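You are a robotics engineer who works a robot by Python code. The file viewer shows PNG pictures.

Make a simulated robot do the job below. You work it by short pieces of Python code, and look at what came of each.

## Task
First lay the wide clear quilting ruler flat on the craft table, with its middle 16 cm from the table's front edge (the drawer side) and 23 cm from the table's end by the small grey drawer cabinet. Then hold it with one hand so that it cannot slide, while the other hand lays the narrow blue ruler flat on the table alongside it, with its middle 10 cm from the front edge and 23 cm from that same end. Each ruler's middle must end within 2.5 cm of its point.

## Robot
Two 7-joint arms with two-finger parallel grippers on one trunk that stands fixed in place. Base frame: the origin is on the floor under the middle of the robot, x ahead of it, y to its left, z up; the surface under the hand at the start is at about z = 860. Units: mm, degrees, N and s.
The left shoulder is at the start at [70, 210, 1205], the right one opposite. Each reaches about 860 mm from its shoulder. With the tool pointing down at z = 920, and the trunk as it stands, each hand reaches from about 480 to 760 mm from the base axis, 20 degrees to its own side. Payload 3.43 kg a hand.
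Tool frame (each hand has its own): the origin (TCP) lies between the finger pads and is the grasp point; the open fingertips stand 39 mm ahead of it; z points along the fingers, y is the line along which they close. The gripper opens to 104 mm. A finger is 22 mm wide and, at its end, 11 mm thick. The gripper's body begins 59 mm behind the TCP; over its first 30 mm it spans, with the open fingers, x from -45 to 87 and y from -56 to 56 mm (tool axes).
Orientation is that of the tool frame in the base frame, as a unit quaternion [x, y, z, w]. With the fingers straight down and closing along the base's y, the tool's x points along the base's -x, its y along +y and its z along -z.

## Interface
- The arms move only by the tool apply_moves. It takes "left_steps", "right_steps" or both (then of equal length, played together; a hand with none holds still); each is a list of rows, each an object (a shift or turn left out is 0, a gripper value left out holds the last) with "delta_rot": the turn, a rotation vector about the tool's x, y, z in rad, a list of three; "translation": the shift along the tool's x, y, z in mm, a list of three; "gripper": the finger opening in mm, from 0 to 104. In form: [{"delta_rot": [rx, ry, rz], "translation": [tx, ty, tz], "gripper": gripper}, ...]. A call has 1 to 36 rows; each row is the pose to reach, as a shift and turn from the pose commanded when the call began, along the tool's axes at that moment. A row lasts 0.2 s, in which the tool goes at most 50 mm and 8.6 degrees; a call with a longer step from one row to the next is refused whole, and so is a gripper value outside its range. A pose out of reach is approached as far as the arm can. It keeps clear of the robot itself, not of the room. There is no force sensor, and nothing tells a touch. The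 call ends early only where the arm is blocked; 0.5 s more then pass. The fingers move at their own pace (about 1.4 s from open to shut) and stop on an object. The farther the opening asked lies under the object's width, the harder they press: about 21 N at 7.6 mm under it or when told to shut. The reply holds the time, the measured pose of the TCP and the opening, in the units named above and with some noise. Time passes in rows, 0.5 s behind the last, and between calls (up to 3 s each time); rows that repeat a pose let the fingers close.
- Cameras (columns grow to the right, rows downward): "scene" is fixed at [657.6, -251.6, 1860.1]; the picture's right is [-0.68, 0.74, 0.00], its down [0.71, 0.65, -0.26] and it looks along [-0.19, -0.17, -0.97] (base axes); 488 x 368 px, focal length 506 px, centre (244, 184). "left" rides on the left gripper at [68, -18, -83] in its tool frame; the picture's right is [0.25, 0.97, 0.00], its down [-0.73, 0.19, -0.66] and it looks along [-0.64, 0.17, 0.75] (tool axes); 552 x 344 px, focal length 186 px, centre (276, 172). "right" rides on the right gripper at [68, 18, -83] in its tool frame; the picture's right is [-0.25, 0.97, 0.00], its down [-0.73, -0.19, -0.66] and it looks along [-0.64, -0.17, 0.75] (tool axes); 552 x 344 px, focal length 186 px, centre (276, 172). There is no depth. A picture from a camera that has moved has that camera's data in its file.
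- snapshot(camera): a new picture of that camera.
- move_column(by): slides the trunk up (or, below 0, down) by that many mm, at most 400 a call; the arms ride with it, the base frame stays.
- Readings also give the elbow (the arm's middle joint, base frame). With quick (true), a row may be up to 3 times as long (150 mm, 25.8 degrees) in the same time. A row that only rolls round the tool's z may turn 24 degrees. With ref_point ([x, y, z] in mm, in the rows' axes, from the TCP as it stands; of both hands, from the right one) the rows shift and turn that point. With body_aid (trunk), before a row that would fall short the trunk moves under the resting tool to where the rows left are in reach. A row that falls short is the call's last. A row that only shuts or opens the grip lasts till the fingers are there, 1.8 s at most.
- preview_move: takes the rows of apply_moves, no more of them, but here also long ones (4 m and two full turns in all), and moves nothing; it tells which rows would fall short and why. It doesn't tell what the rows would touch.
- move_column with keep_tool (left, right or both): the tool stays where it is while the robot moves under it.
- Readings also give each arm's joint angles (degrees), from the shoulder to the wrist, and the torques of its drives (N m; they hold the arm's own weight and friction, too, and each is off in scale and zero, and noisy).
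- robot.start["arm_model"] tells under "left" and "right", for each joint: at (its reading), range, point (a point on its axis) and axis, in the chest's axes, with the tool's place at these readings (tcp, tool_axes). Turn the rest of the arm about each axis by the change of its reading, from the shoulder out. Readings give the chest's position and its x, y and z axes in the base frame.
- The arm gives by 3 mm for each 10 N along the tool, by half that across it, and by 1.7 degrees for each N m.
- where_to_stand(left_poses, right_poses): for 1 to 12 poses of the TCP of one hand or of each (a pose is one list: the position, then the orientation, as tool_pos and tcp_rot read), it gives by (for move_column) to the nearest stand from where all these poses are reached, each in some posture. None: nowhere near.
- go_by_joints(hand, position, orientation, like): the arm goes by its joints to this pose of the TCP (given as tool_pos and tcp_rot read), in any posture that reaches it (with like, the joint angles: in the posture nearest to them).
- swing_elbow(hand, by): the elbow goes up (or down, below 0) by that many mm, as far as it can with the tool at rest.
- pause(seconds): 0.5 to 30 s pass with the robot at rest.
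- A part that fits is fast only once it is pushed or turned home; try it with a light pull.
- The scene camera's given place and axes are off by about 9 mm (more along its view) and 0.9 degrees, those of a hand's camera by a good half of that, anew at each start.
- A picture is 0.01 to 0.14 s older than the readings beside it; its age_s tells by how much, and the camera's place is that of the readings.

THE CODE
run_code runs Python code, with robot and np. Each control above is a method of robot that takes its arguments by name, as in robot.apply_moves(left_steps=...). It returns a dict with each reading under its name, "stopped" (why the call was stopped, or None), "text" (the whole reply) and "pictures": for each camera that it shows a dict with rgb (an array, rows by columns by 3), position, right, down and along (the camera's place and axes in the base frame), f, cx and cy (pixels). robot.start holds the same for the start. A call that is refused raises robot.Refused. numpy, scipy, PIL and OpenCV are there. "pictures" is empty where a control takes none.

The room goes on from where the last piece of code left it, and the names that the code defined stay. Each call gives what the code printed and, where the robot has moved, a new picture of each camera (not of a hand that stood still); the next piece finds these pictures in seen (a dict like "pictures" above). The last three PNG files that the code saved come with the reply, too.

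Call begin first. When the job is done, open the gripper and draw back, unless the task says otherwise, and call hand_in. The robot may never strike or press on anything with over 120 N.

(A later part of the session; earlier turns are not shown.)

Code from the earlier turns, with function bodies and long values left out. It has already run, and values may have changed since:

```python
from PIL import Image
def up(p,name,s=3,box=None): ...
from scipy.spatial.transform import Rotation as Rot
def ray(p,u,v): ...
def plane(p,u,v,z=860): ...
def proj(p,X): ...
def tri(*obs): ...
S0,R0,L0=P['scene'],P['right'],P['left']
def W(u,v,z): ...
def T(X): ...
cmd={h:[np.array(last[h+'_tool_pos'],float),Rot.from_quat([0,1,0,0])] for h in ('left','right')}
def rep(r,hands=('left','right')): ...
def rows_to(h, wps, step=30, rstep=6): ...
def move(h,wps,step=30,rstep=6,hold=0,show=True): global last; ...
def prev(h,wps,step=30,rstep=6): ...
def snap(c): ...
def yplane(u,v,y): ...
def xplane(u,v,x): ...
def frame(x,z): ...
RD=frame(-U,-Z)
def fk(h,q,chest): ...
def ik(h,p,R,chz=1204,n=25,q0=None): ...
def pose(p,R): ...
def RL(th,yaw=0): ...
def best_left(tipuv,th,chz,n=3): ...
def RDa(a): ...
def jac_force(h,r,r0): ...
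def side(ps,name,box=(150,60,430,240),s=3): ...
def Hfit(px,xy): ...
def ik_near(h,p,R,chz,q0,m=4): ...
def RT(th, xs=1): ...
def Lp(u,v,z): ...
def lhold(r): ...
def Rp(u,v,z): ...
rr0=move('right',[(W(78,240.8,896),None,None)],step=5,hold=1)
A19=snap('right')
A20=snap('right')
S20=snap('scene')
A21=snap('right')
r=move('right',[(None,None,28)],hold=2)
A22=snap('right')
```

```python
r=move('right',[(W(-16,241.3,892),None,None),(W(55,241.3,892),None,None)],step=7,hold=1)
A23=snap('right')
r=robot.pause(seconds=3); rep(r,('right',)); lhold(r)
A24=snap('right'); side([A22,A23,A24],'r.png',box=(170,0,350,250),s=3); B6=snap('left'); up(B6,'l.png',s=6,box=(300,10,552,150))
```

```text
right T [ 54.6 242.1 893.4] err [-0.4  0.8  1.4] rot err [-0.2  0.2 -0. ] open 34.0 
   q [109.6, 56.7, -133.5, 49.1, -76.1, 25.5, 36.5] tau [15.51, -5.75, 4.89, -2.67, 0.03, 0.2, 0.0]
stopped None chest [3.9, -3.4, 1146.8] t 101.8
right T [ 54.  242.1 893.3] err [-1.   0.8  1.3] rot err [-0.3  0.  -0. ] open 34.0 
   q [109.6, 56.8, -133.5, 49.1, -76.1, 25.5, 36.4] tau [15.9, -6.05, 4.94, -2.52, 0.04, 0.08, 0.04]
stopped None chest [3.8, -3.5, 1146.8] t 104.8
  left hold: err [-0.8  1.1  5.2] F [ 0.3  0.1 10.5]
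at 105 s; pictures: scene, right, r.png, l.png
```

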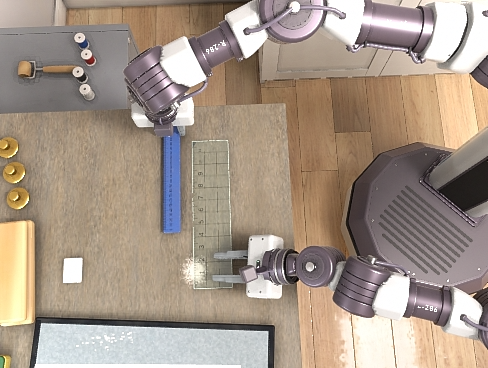

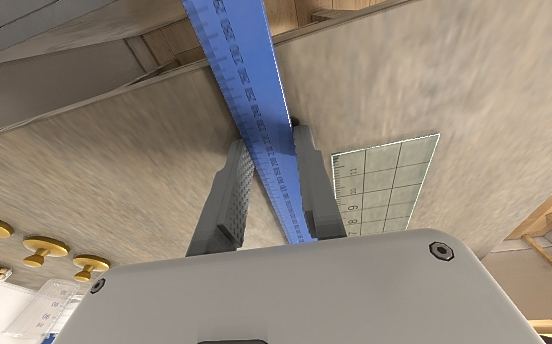

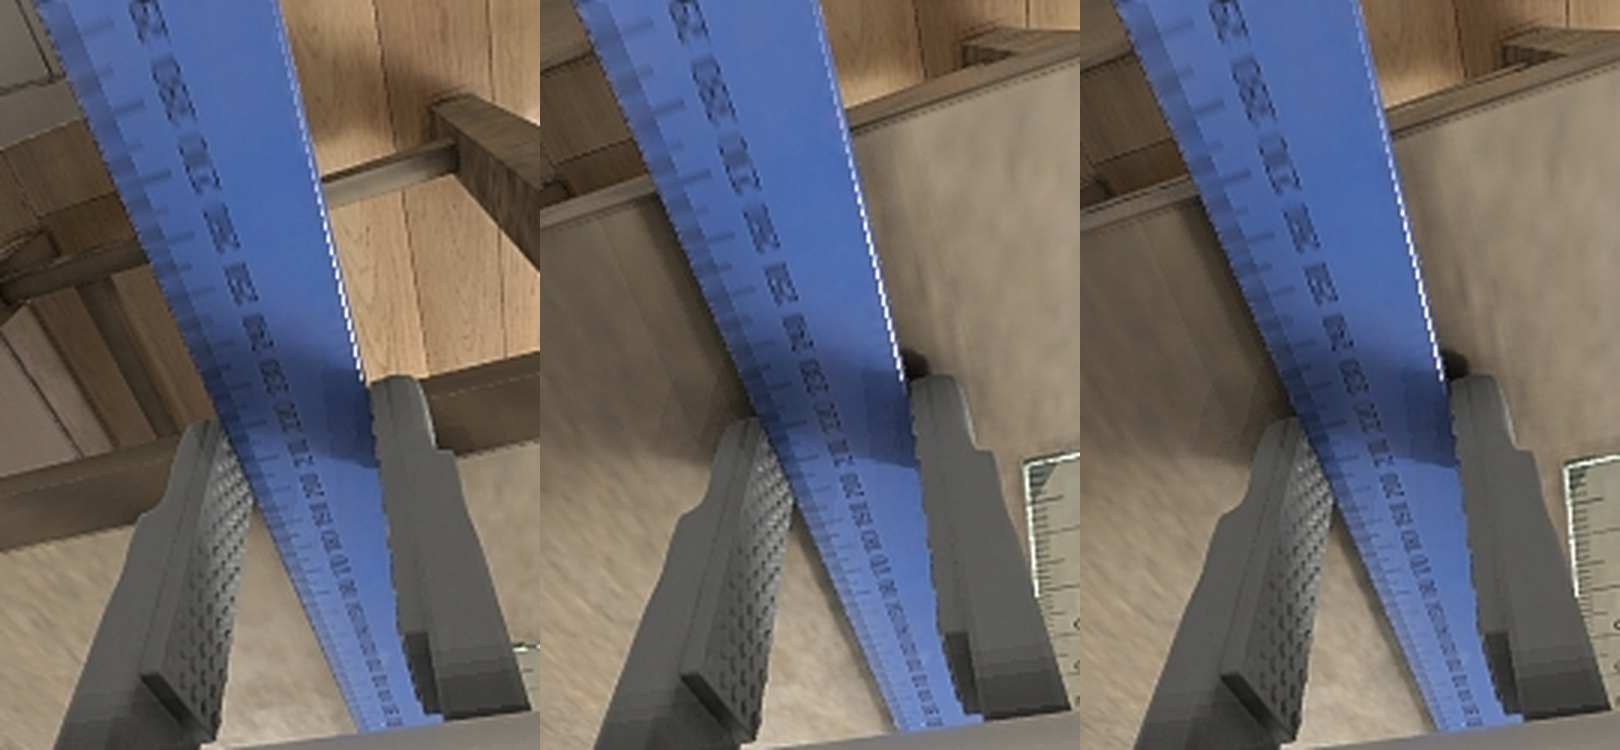

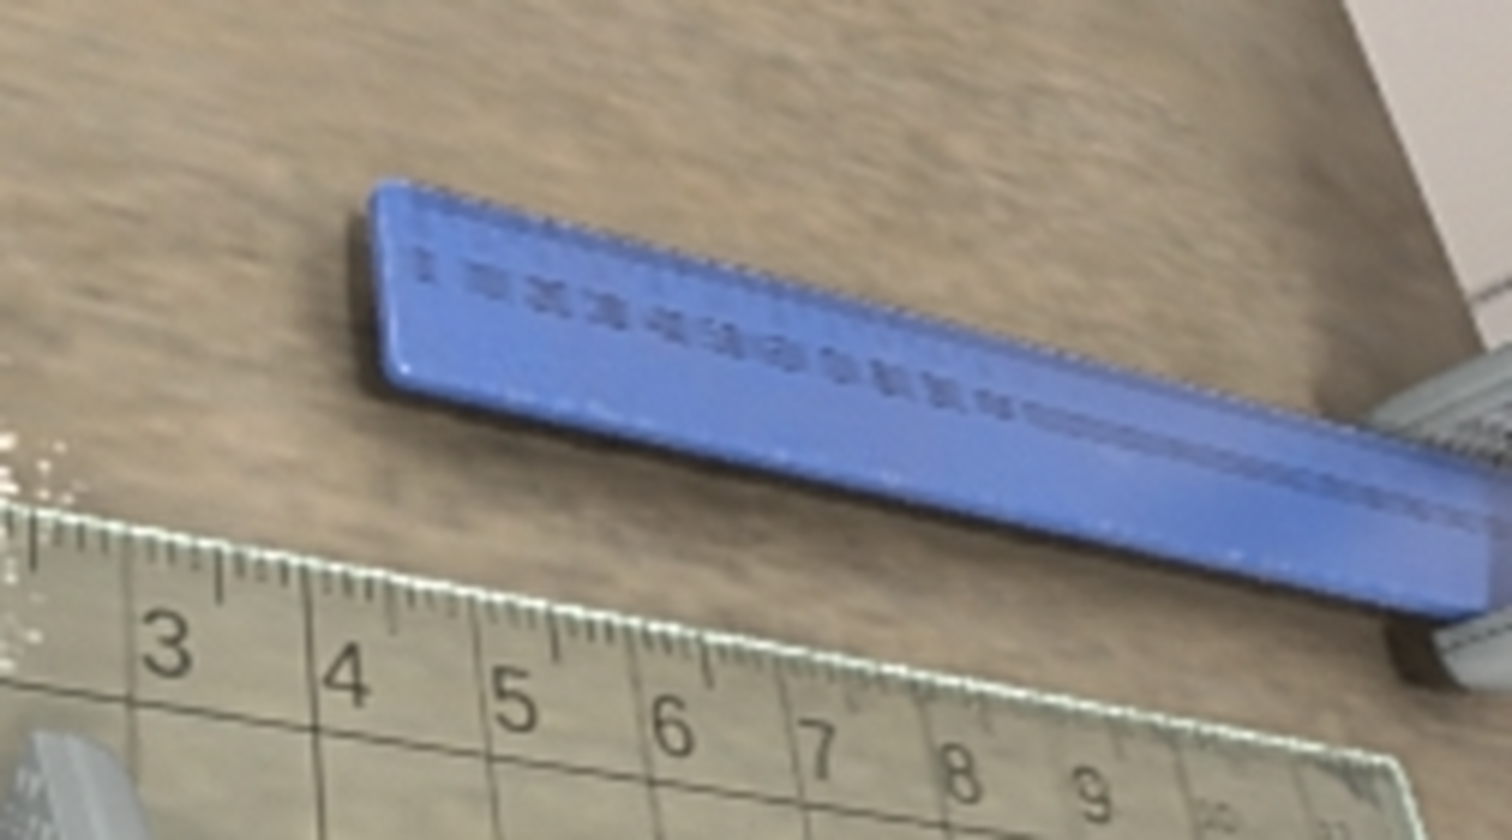

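```python
RB=RDa(-0.2)
path=[(W(58,235,893.5),None,None),(W(58,93,893.5),RB,None),(W(75,93,890.5),None,None),(W(168,93,890.5),None,None),(W(168,93,885),None,None)]
t=prev('right',path)['text']; print(t)
if 'every row' in t:
    r=move('right',path[:3],step=9,hold=2); lhold(r)
    A25=snap('right'); B7=snap('left'); up(A25,'r.png',s=2); up(B7,'l.png',s=2); up(snap('scene'),'s.png',s=4,box=(120,80,380,330))
```

```text
every row is in reach
right T [ 75.1  92.3 890.8] err [ 0.1 -0.7  0.3] rot err [-0.1  0.1  0.3] open 34.0 
   q [124.2, 75.8, -129.3, 103.8, -82.3, 6.3, 70.7] tau [10.42, -9.7, 7.92, -0.4, 0.08, 0.17, 0.05]
stopped None chest [3.8, -2.5, 1147.7] t 109.6
  left hold: err [-0.8  1.1  5.2] F [0.2 2.2 9.9]
at 110 s; pictures: scene, right, r.png, l.png, s.png
```

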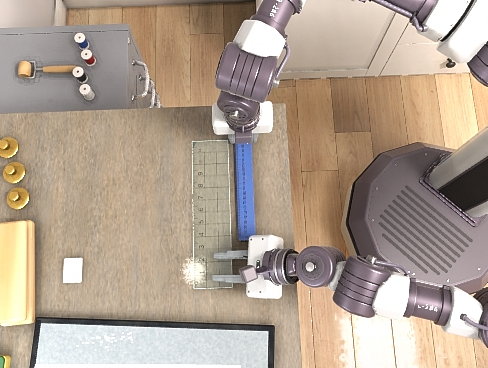

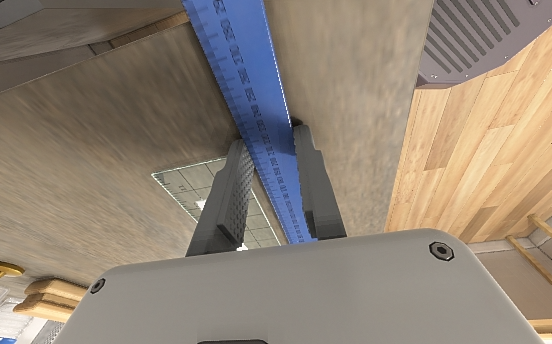

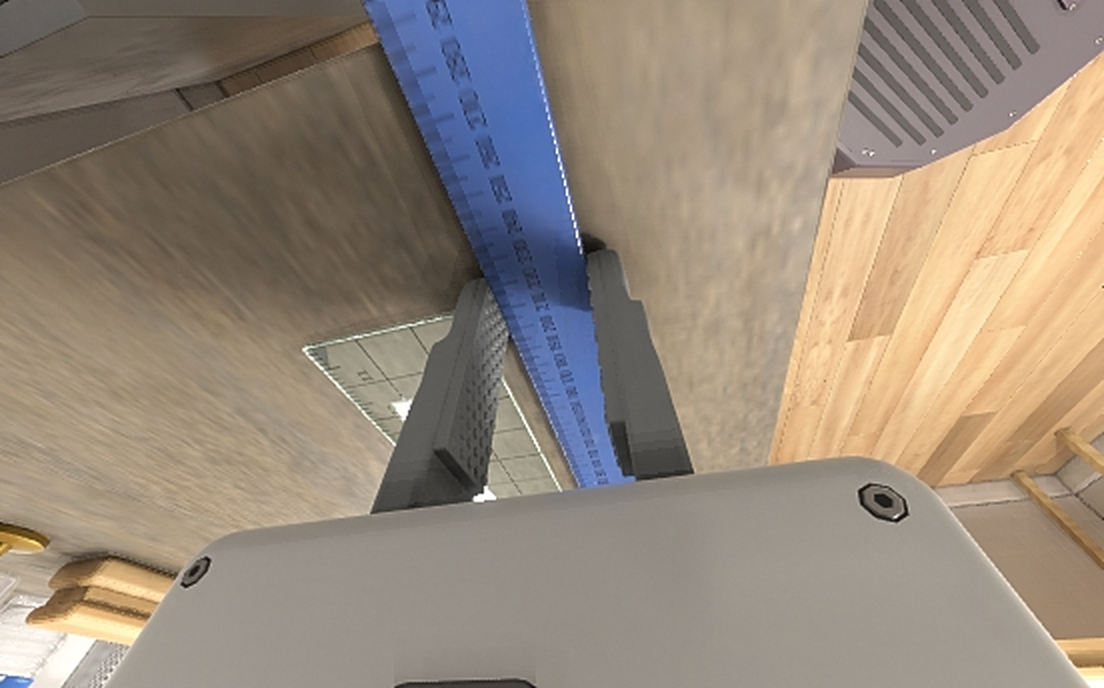

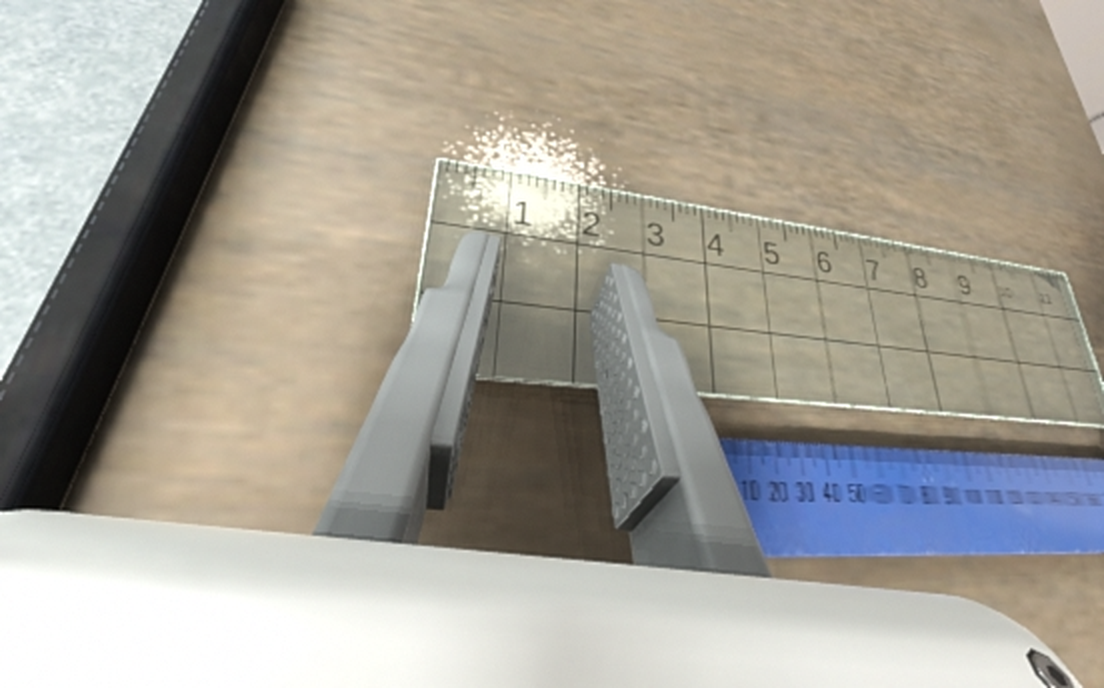

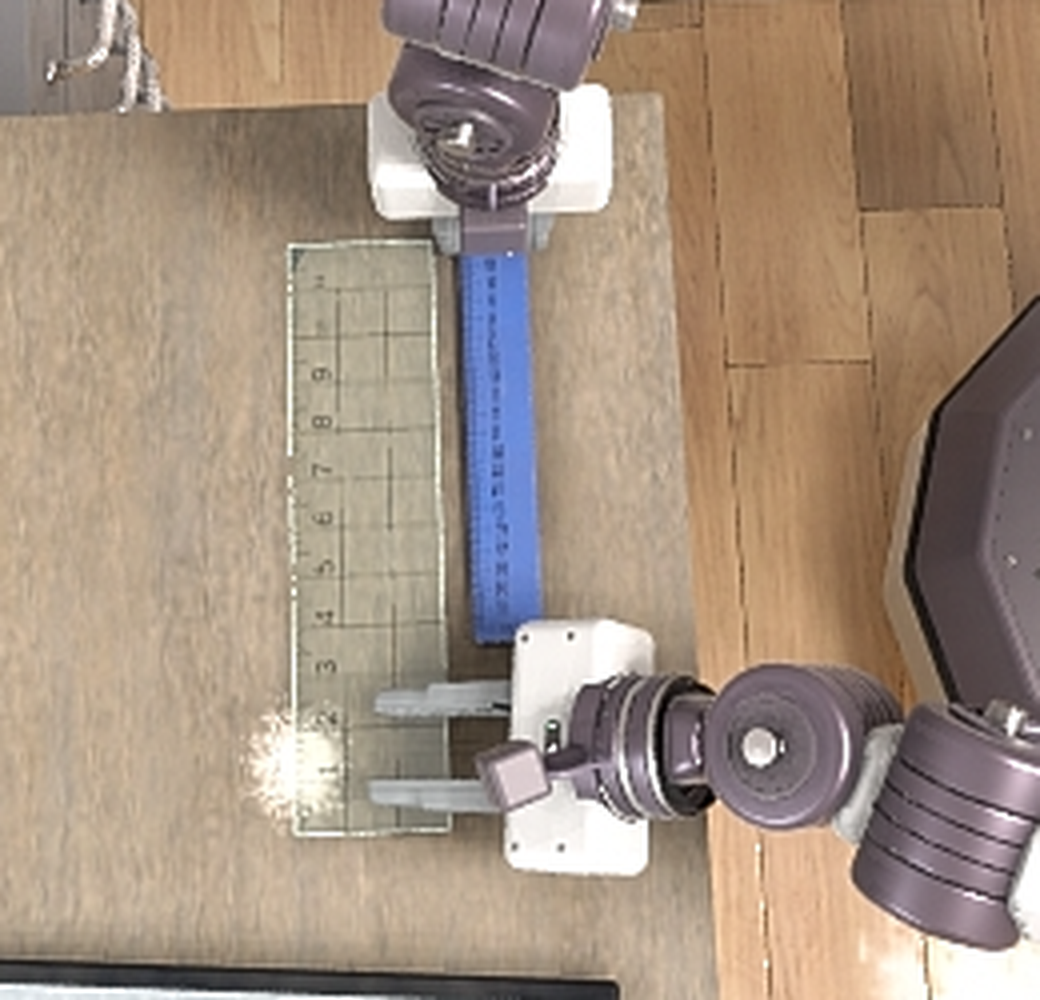

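```python
RB=RDa(0.3)
r=move('right',[(W(168,93.5,890),RB,None)],step=8,hold=2); lhold(r); rr0=r
A26=snap('right'); B8=snap('left'); up(A26,'r.png',s=2); up(B8,'l.png',s=2); up(snap('scene'),'s.png',s=4,box=(120,80,380,330))
```

```text
right T [169.   93.6 890.2] err [1.  0.1 0.2] rot err [-0.3  0.  -0.2] open 34.0 
   q [117.7, 61.0, -128.1, 100.3, -74.4, 10.4, 81.4] tau [14.78, -6.14, 7.9, -0.24, 0.09, 0.06, 0.04]
stopped None chest [4.3, -2.7, 1146.3] t 112.5
  left hold: err [-0.8  1.1  5.2] F [ 1.3 -2.4 11.5]
at 113 s; pictures: scene, right, r.png, l.png, s.png
```

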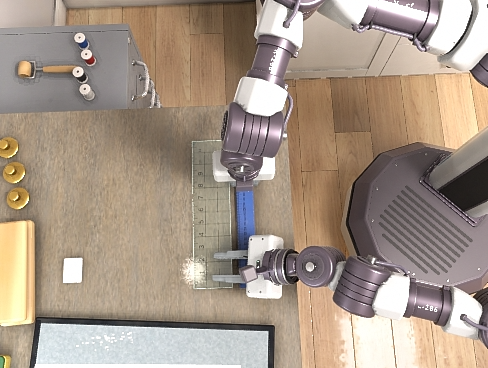

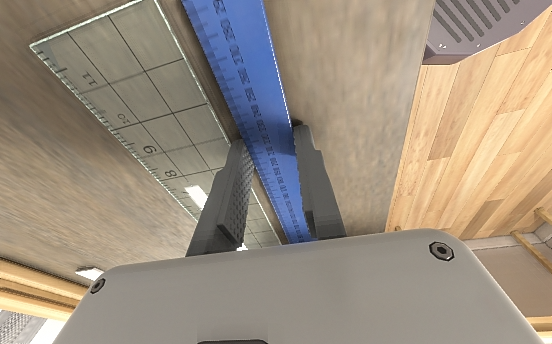

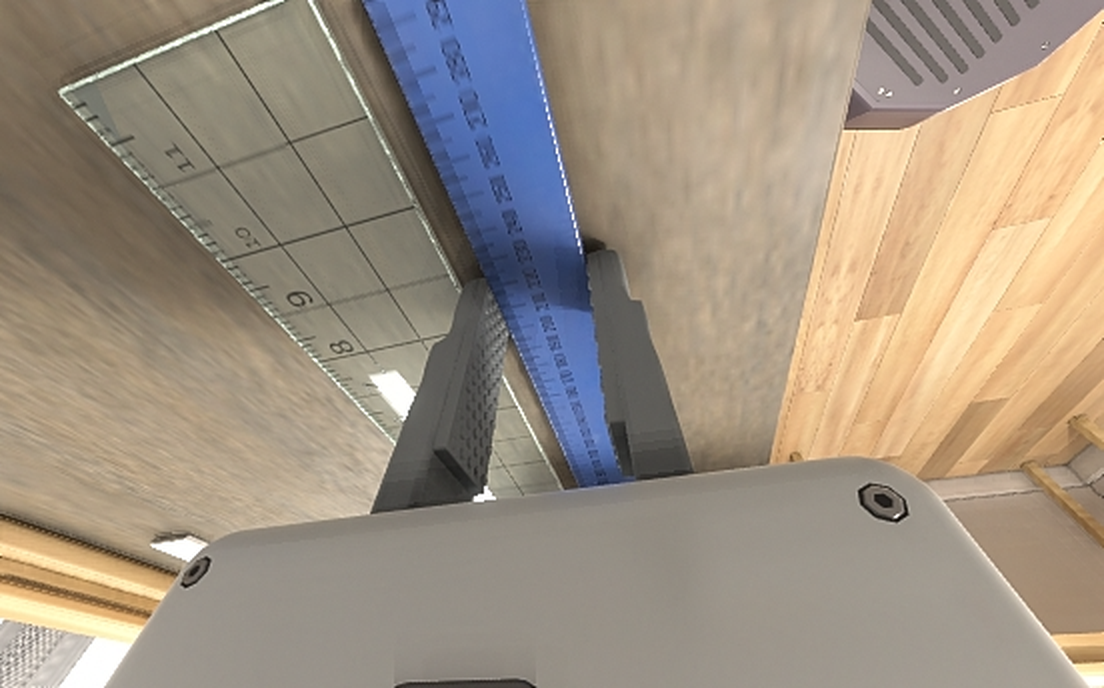

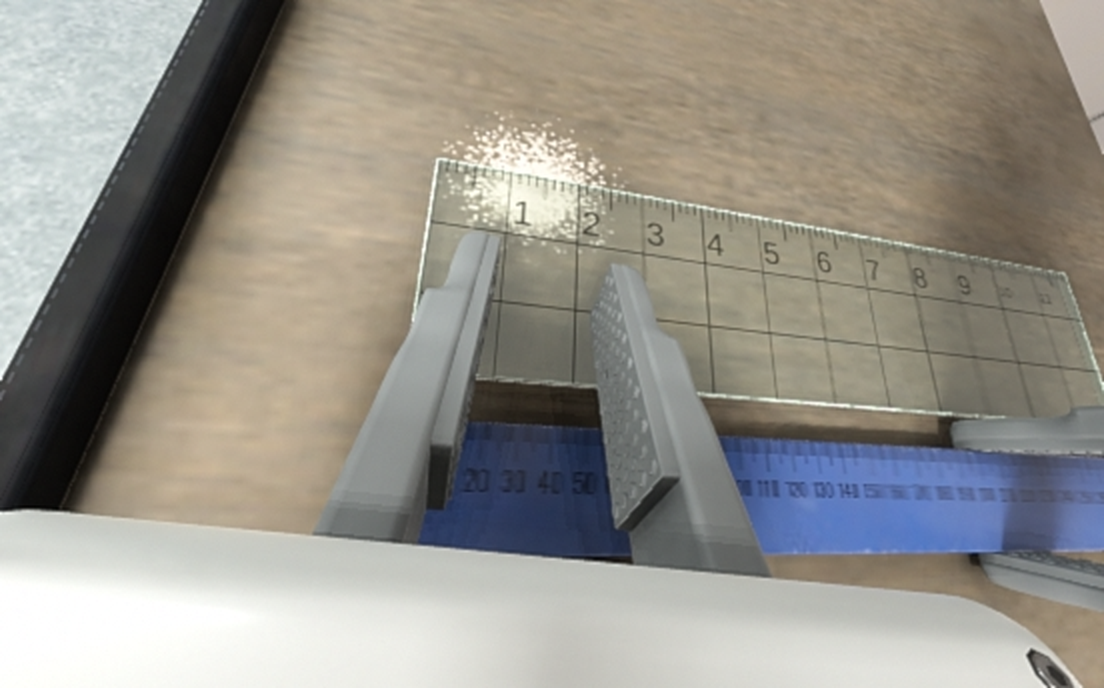

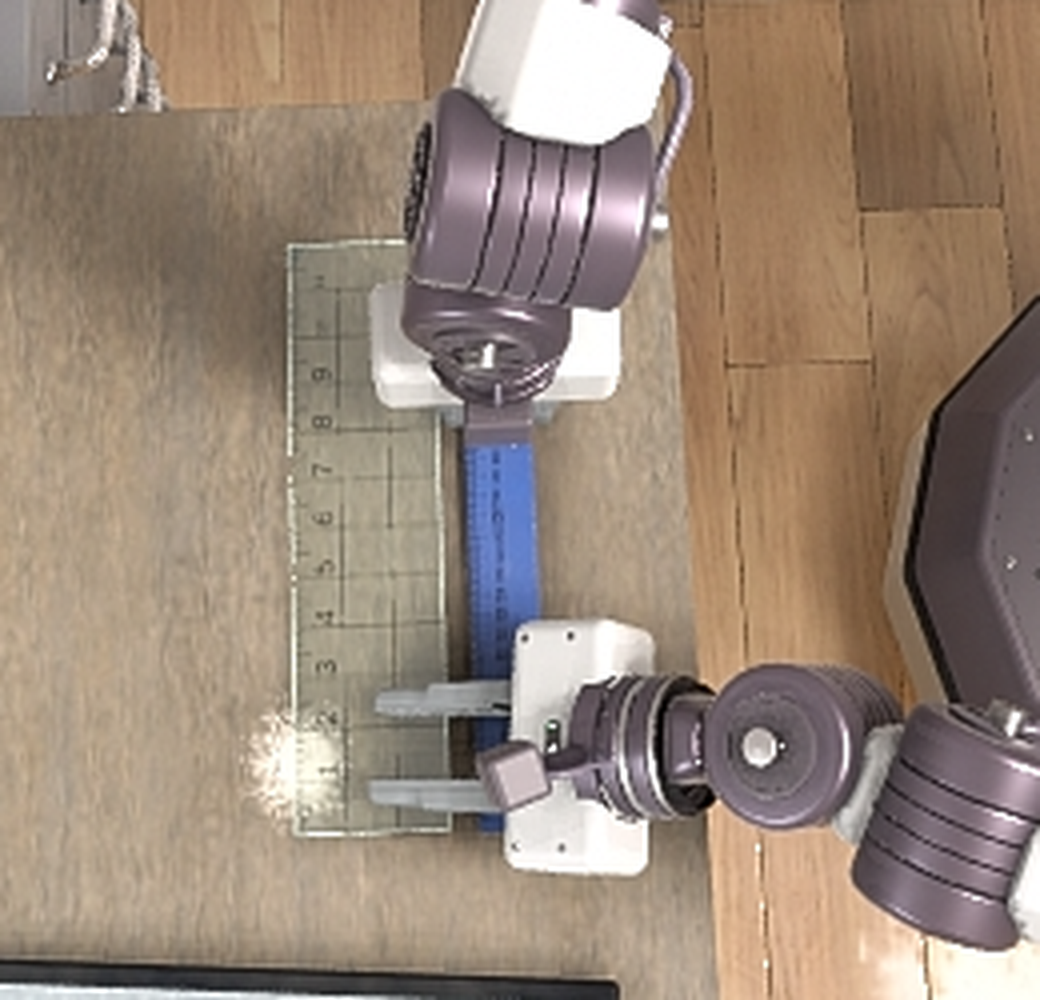

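```python
RB2=RB*Rot.from_rotvec([0,np.radians(0.8),0])
for z in (888.5,887,886,885):
    r=move('right',[(W(168,93.3,z),RB2,None)],hold=1,show=False)
    e=T(r['right_tool_pos'])-T(cmd['right'][0]); F=jac_force('right',r,rr0)
    print(z,e,F,r['right_opening'])
    if e[2]>0.9: break
r=move('right',[(None,None,33)],hold=1,show=False)
r=move('right',[(W(168,93.3,z+1),None,38.5)],hold=3); lhold(r)
A27=snap('right'); B9=snap('left'); up(A27,'r.png',s=4,box=(130,0,400,250)); up(B9,'l.png',s=4,box=(190,140,552,310))
```

```text
888.5 [0.4 0.3 0.5] [ 0.1 -0.6  1.8] 34.0
887 [-0.7  1.1  1.2] [ 0.3 -0.9  1.5] 34.0
right T [167.1  94.3 888.5] err [-0.9  1.   0.5] rot err [-0.3 -0.2 -0.1] open 38.9 
   q [117.3, 60.6, -128.2, 100.1, -74.6, 10.3, 81.7] tau [14.71, -5.9, 7.56, -0.7, -0.01, 0.11, 0.07]
stopped None chest [4.3, -2.8, 1146.3] t 115.4
  left hold: err [-0.5  1.3  5.2] F [ 0.9  0.2 11.2]
at 115 s; pictures: scene, right, r.png, l.png
```

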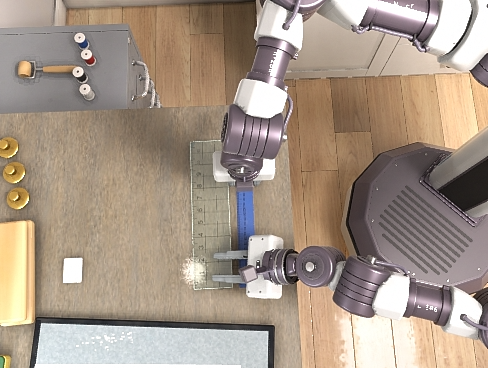

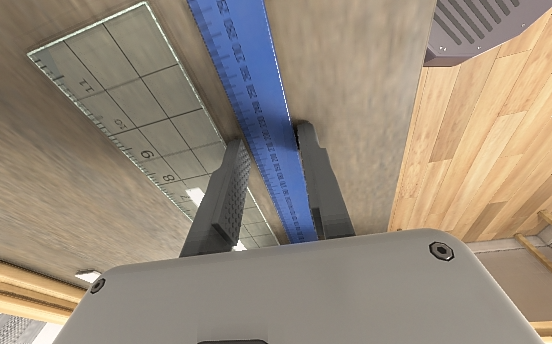

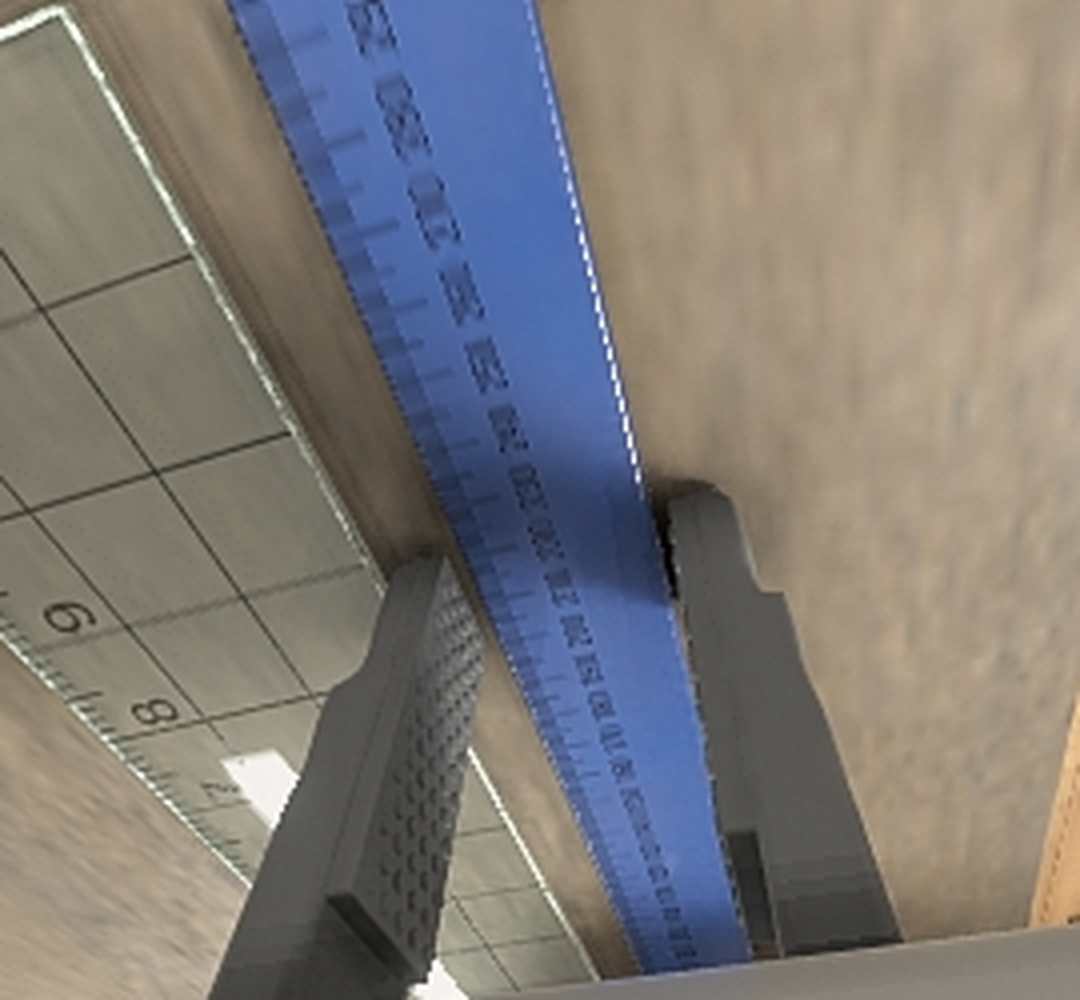

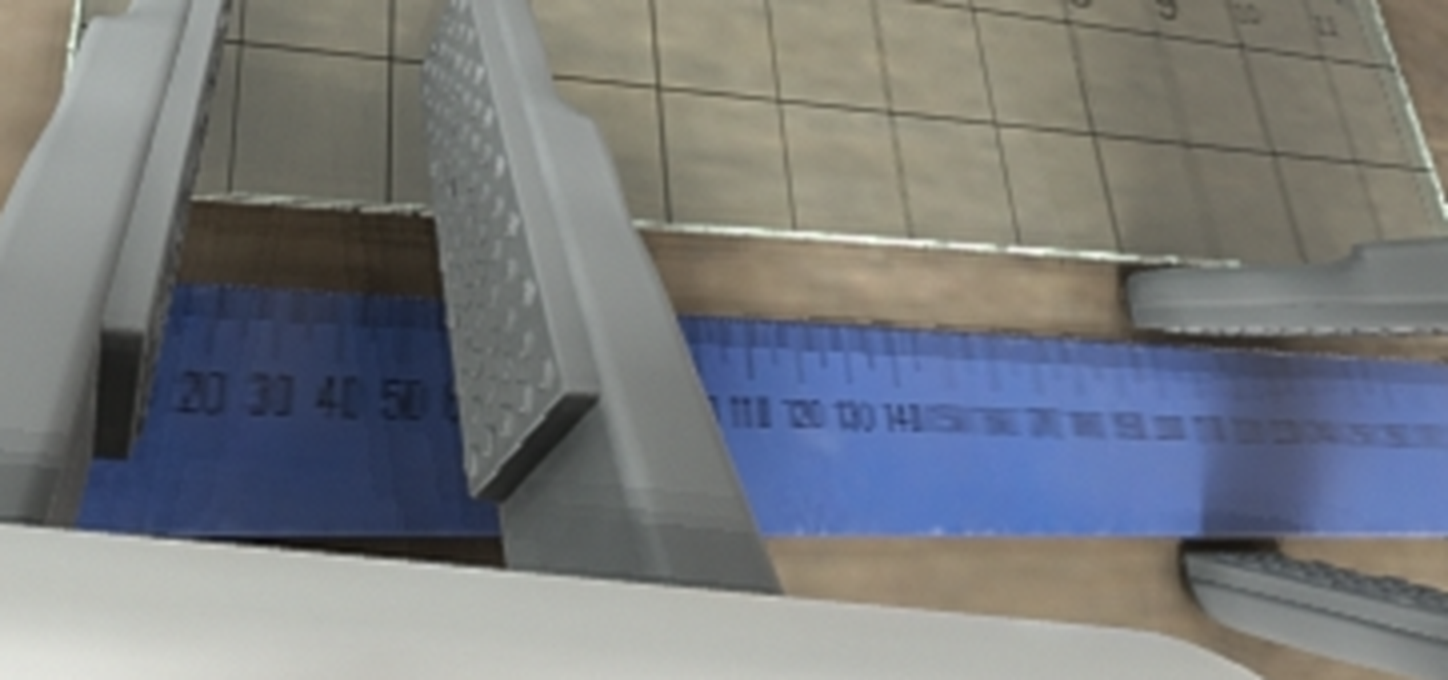

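```python
r=move('right',[(W(168,93.3,900),RB,None)],step=4,show=False)
r=move('right',[(W(160,93.3,930),None,None),(W(60,150,960),RD,None)],step=20,hold=2); lhold(r)
A28=snap('right'); B10=snap('left'); S28=snap('scene'); up(A28,'r.png'); up(S28,'s.png',s=5,box=(150,85,330,310))
side([B8,B10],'l.png',box=(200,60,552,300),s=2)
```

```text
right T [ 61.7 150.6 961. ] err [1.7 0.6 1. ] rot err [-0.3 -0.1  0.2] open 38.9 
   q [138.9, 67.5, -142.3, 86.8, -85.3, 17.0, 57.0] tau [11.44, -13.04, 7.67, -0.82, 0.0, -0.02, 0.09]
stopped None chest [3.6, -3.1, 1144.4] t 118.5
  left hold: err [-0.5  1.1  5.2] F [0.9 2.8 9.7]
at 119 s; pictures: scene, right, r.png, s.png, l.png
```

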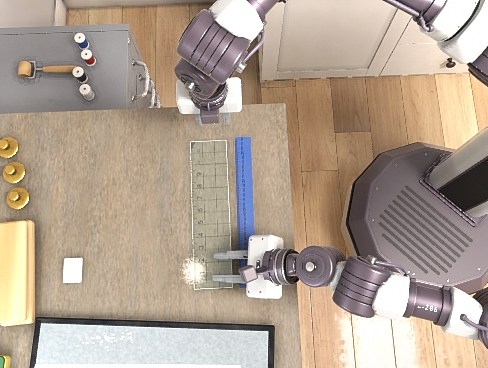

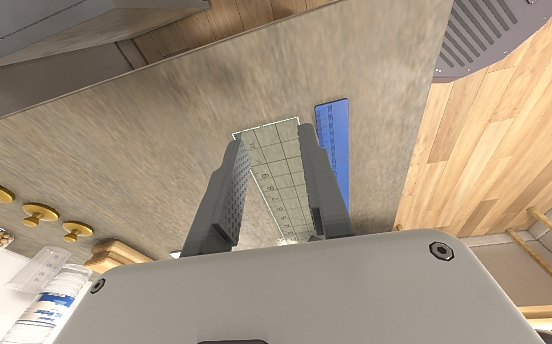

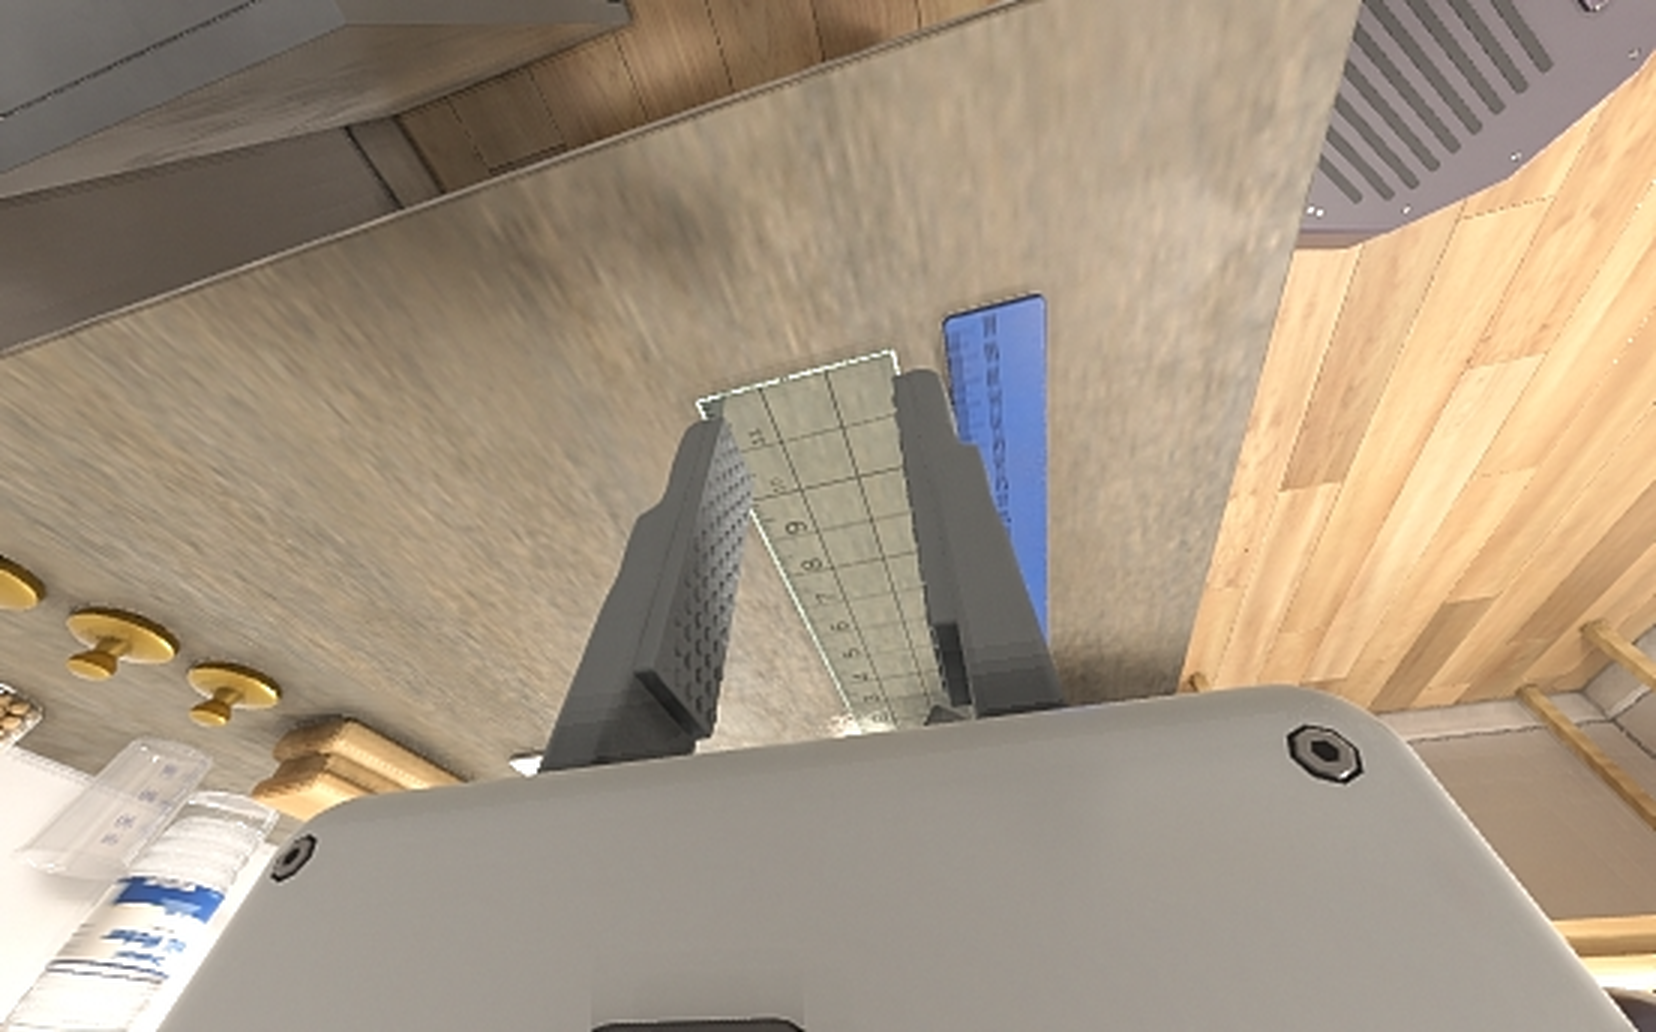

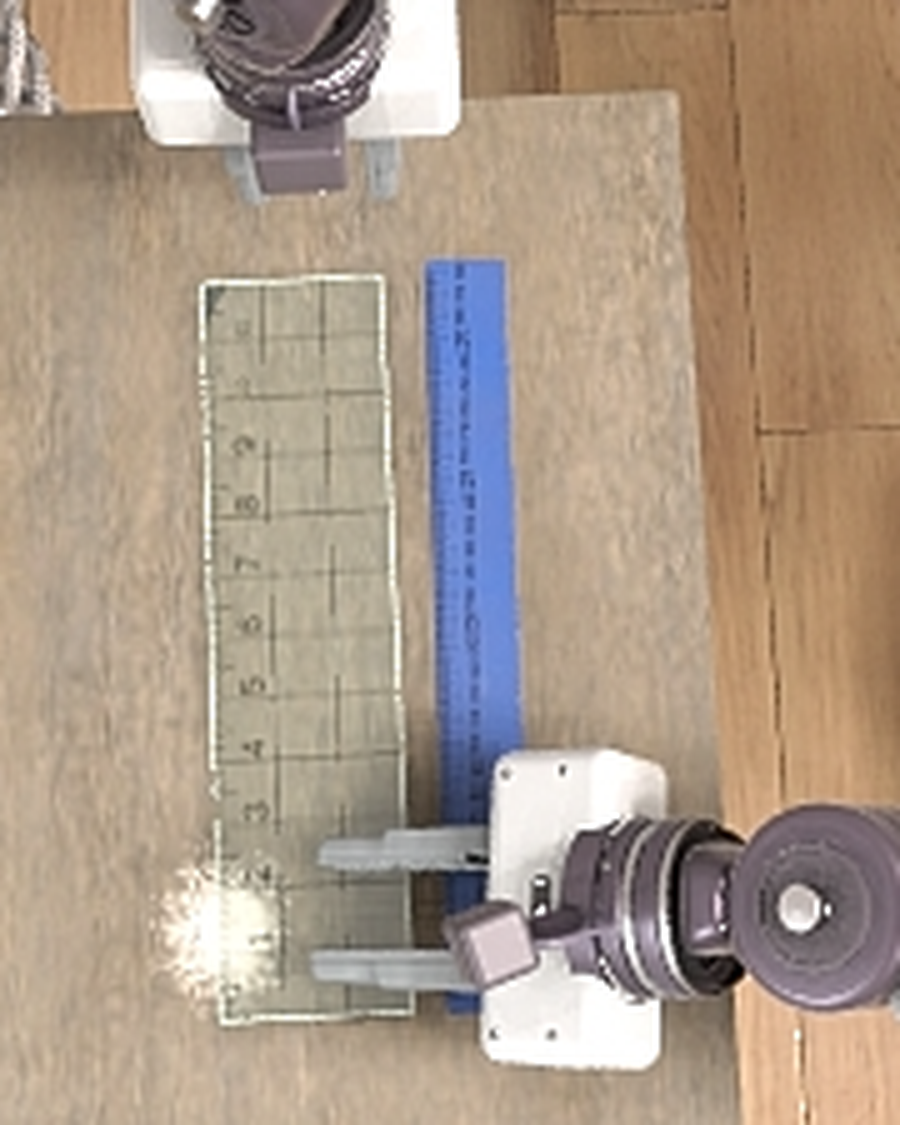

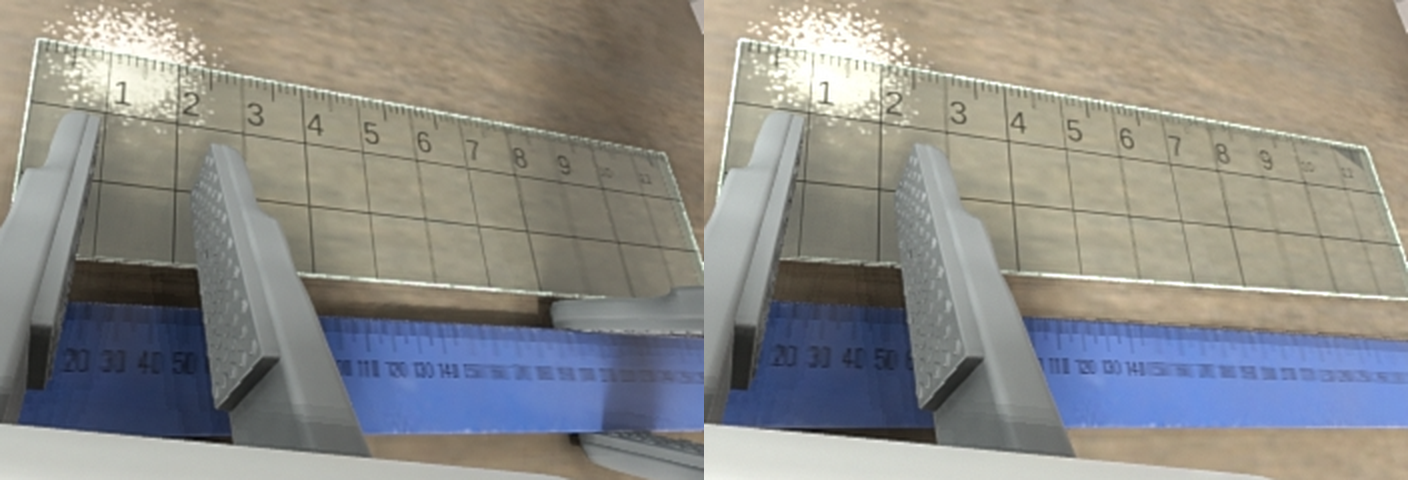

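```python
r=move('left',[(Lp(343,149,872),None,None)],step=3.5,hold=1)
r=move('left',[(Lp(345,140,910),None,None),(Lp(370,0,990),None,104)],step=20,hold=1)
r=move('right',[(W(40,170,1000),RD,104)],step=20,hold=3)
S29=snap('scene'); A29=snap('right'); B11=snap('left'); up(S29,'s.png',s=5,box=(150,85,330,310)); up(A29,'r.png')
Image.fromarray(np.hstack([S0['rgb'],S29['rgb']])).resize((1952,736),Image.LANCZOS).save('cmp.png')
```

```text
left T [344.2 133.5 895. ] err [-0.2  0.2  0.3] rot err [-0.3 -0.1 -0. ] open 31.8 
   q [74.2, -19.0, -84.4, 51.3, -28.4, -25.7, -95.4] tau [20.5, -3.45, 6.76, 1.61, 2.29, 0.39, 0.18]
stopped None chest [4.6, -4.4, 1143.9] t 119.7
left T [ 372.3  -15.3 1012.5] err [ 0.9  0.4 -0.2] rot err [-0.1 -0.1 -0.1] open 103.7 
   q [80.6, 1.2, -68.8, 101.0, -64.6, -42.5, -62.3] tau [19.77, -1.37, 8.35, -0.62, 1.89, 0.04, 0.12]
stopped None chest [3.3, -2.6, 1142.3] t 122.5
right T [ 55.5 155.8 970.2] err [ 15.5 -14.2 -29.8] rot err [0.1 0.1 0.3] open 103.9 
   q [141.5, 66.4, -145.2, 85.2, -85.3, 18.4, 55.4] tau [12.07, -12.81, 7.4, -0.98, -0.12, 0.01, 0.12]
stopped None chest [3.2, -2.5, 1142.3] t 124.2
at 124 s; pictures: scene, right, left, s.png, r.png, cmp.png
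```

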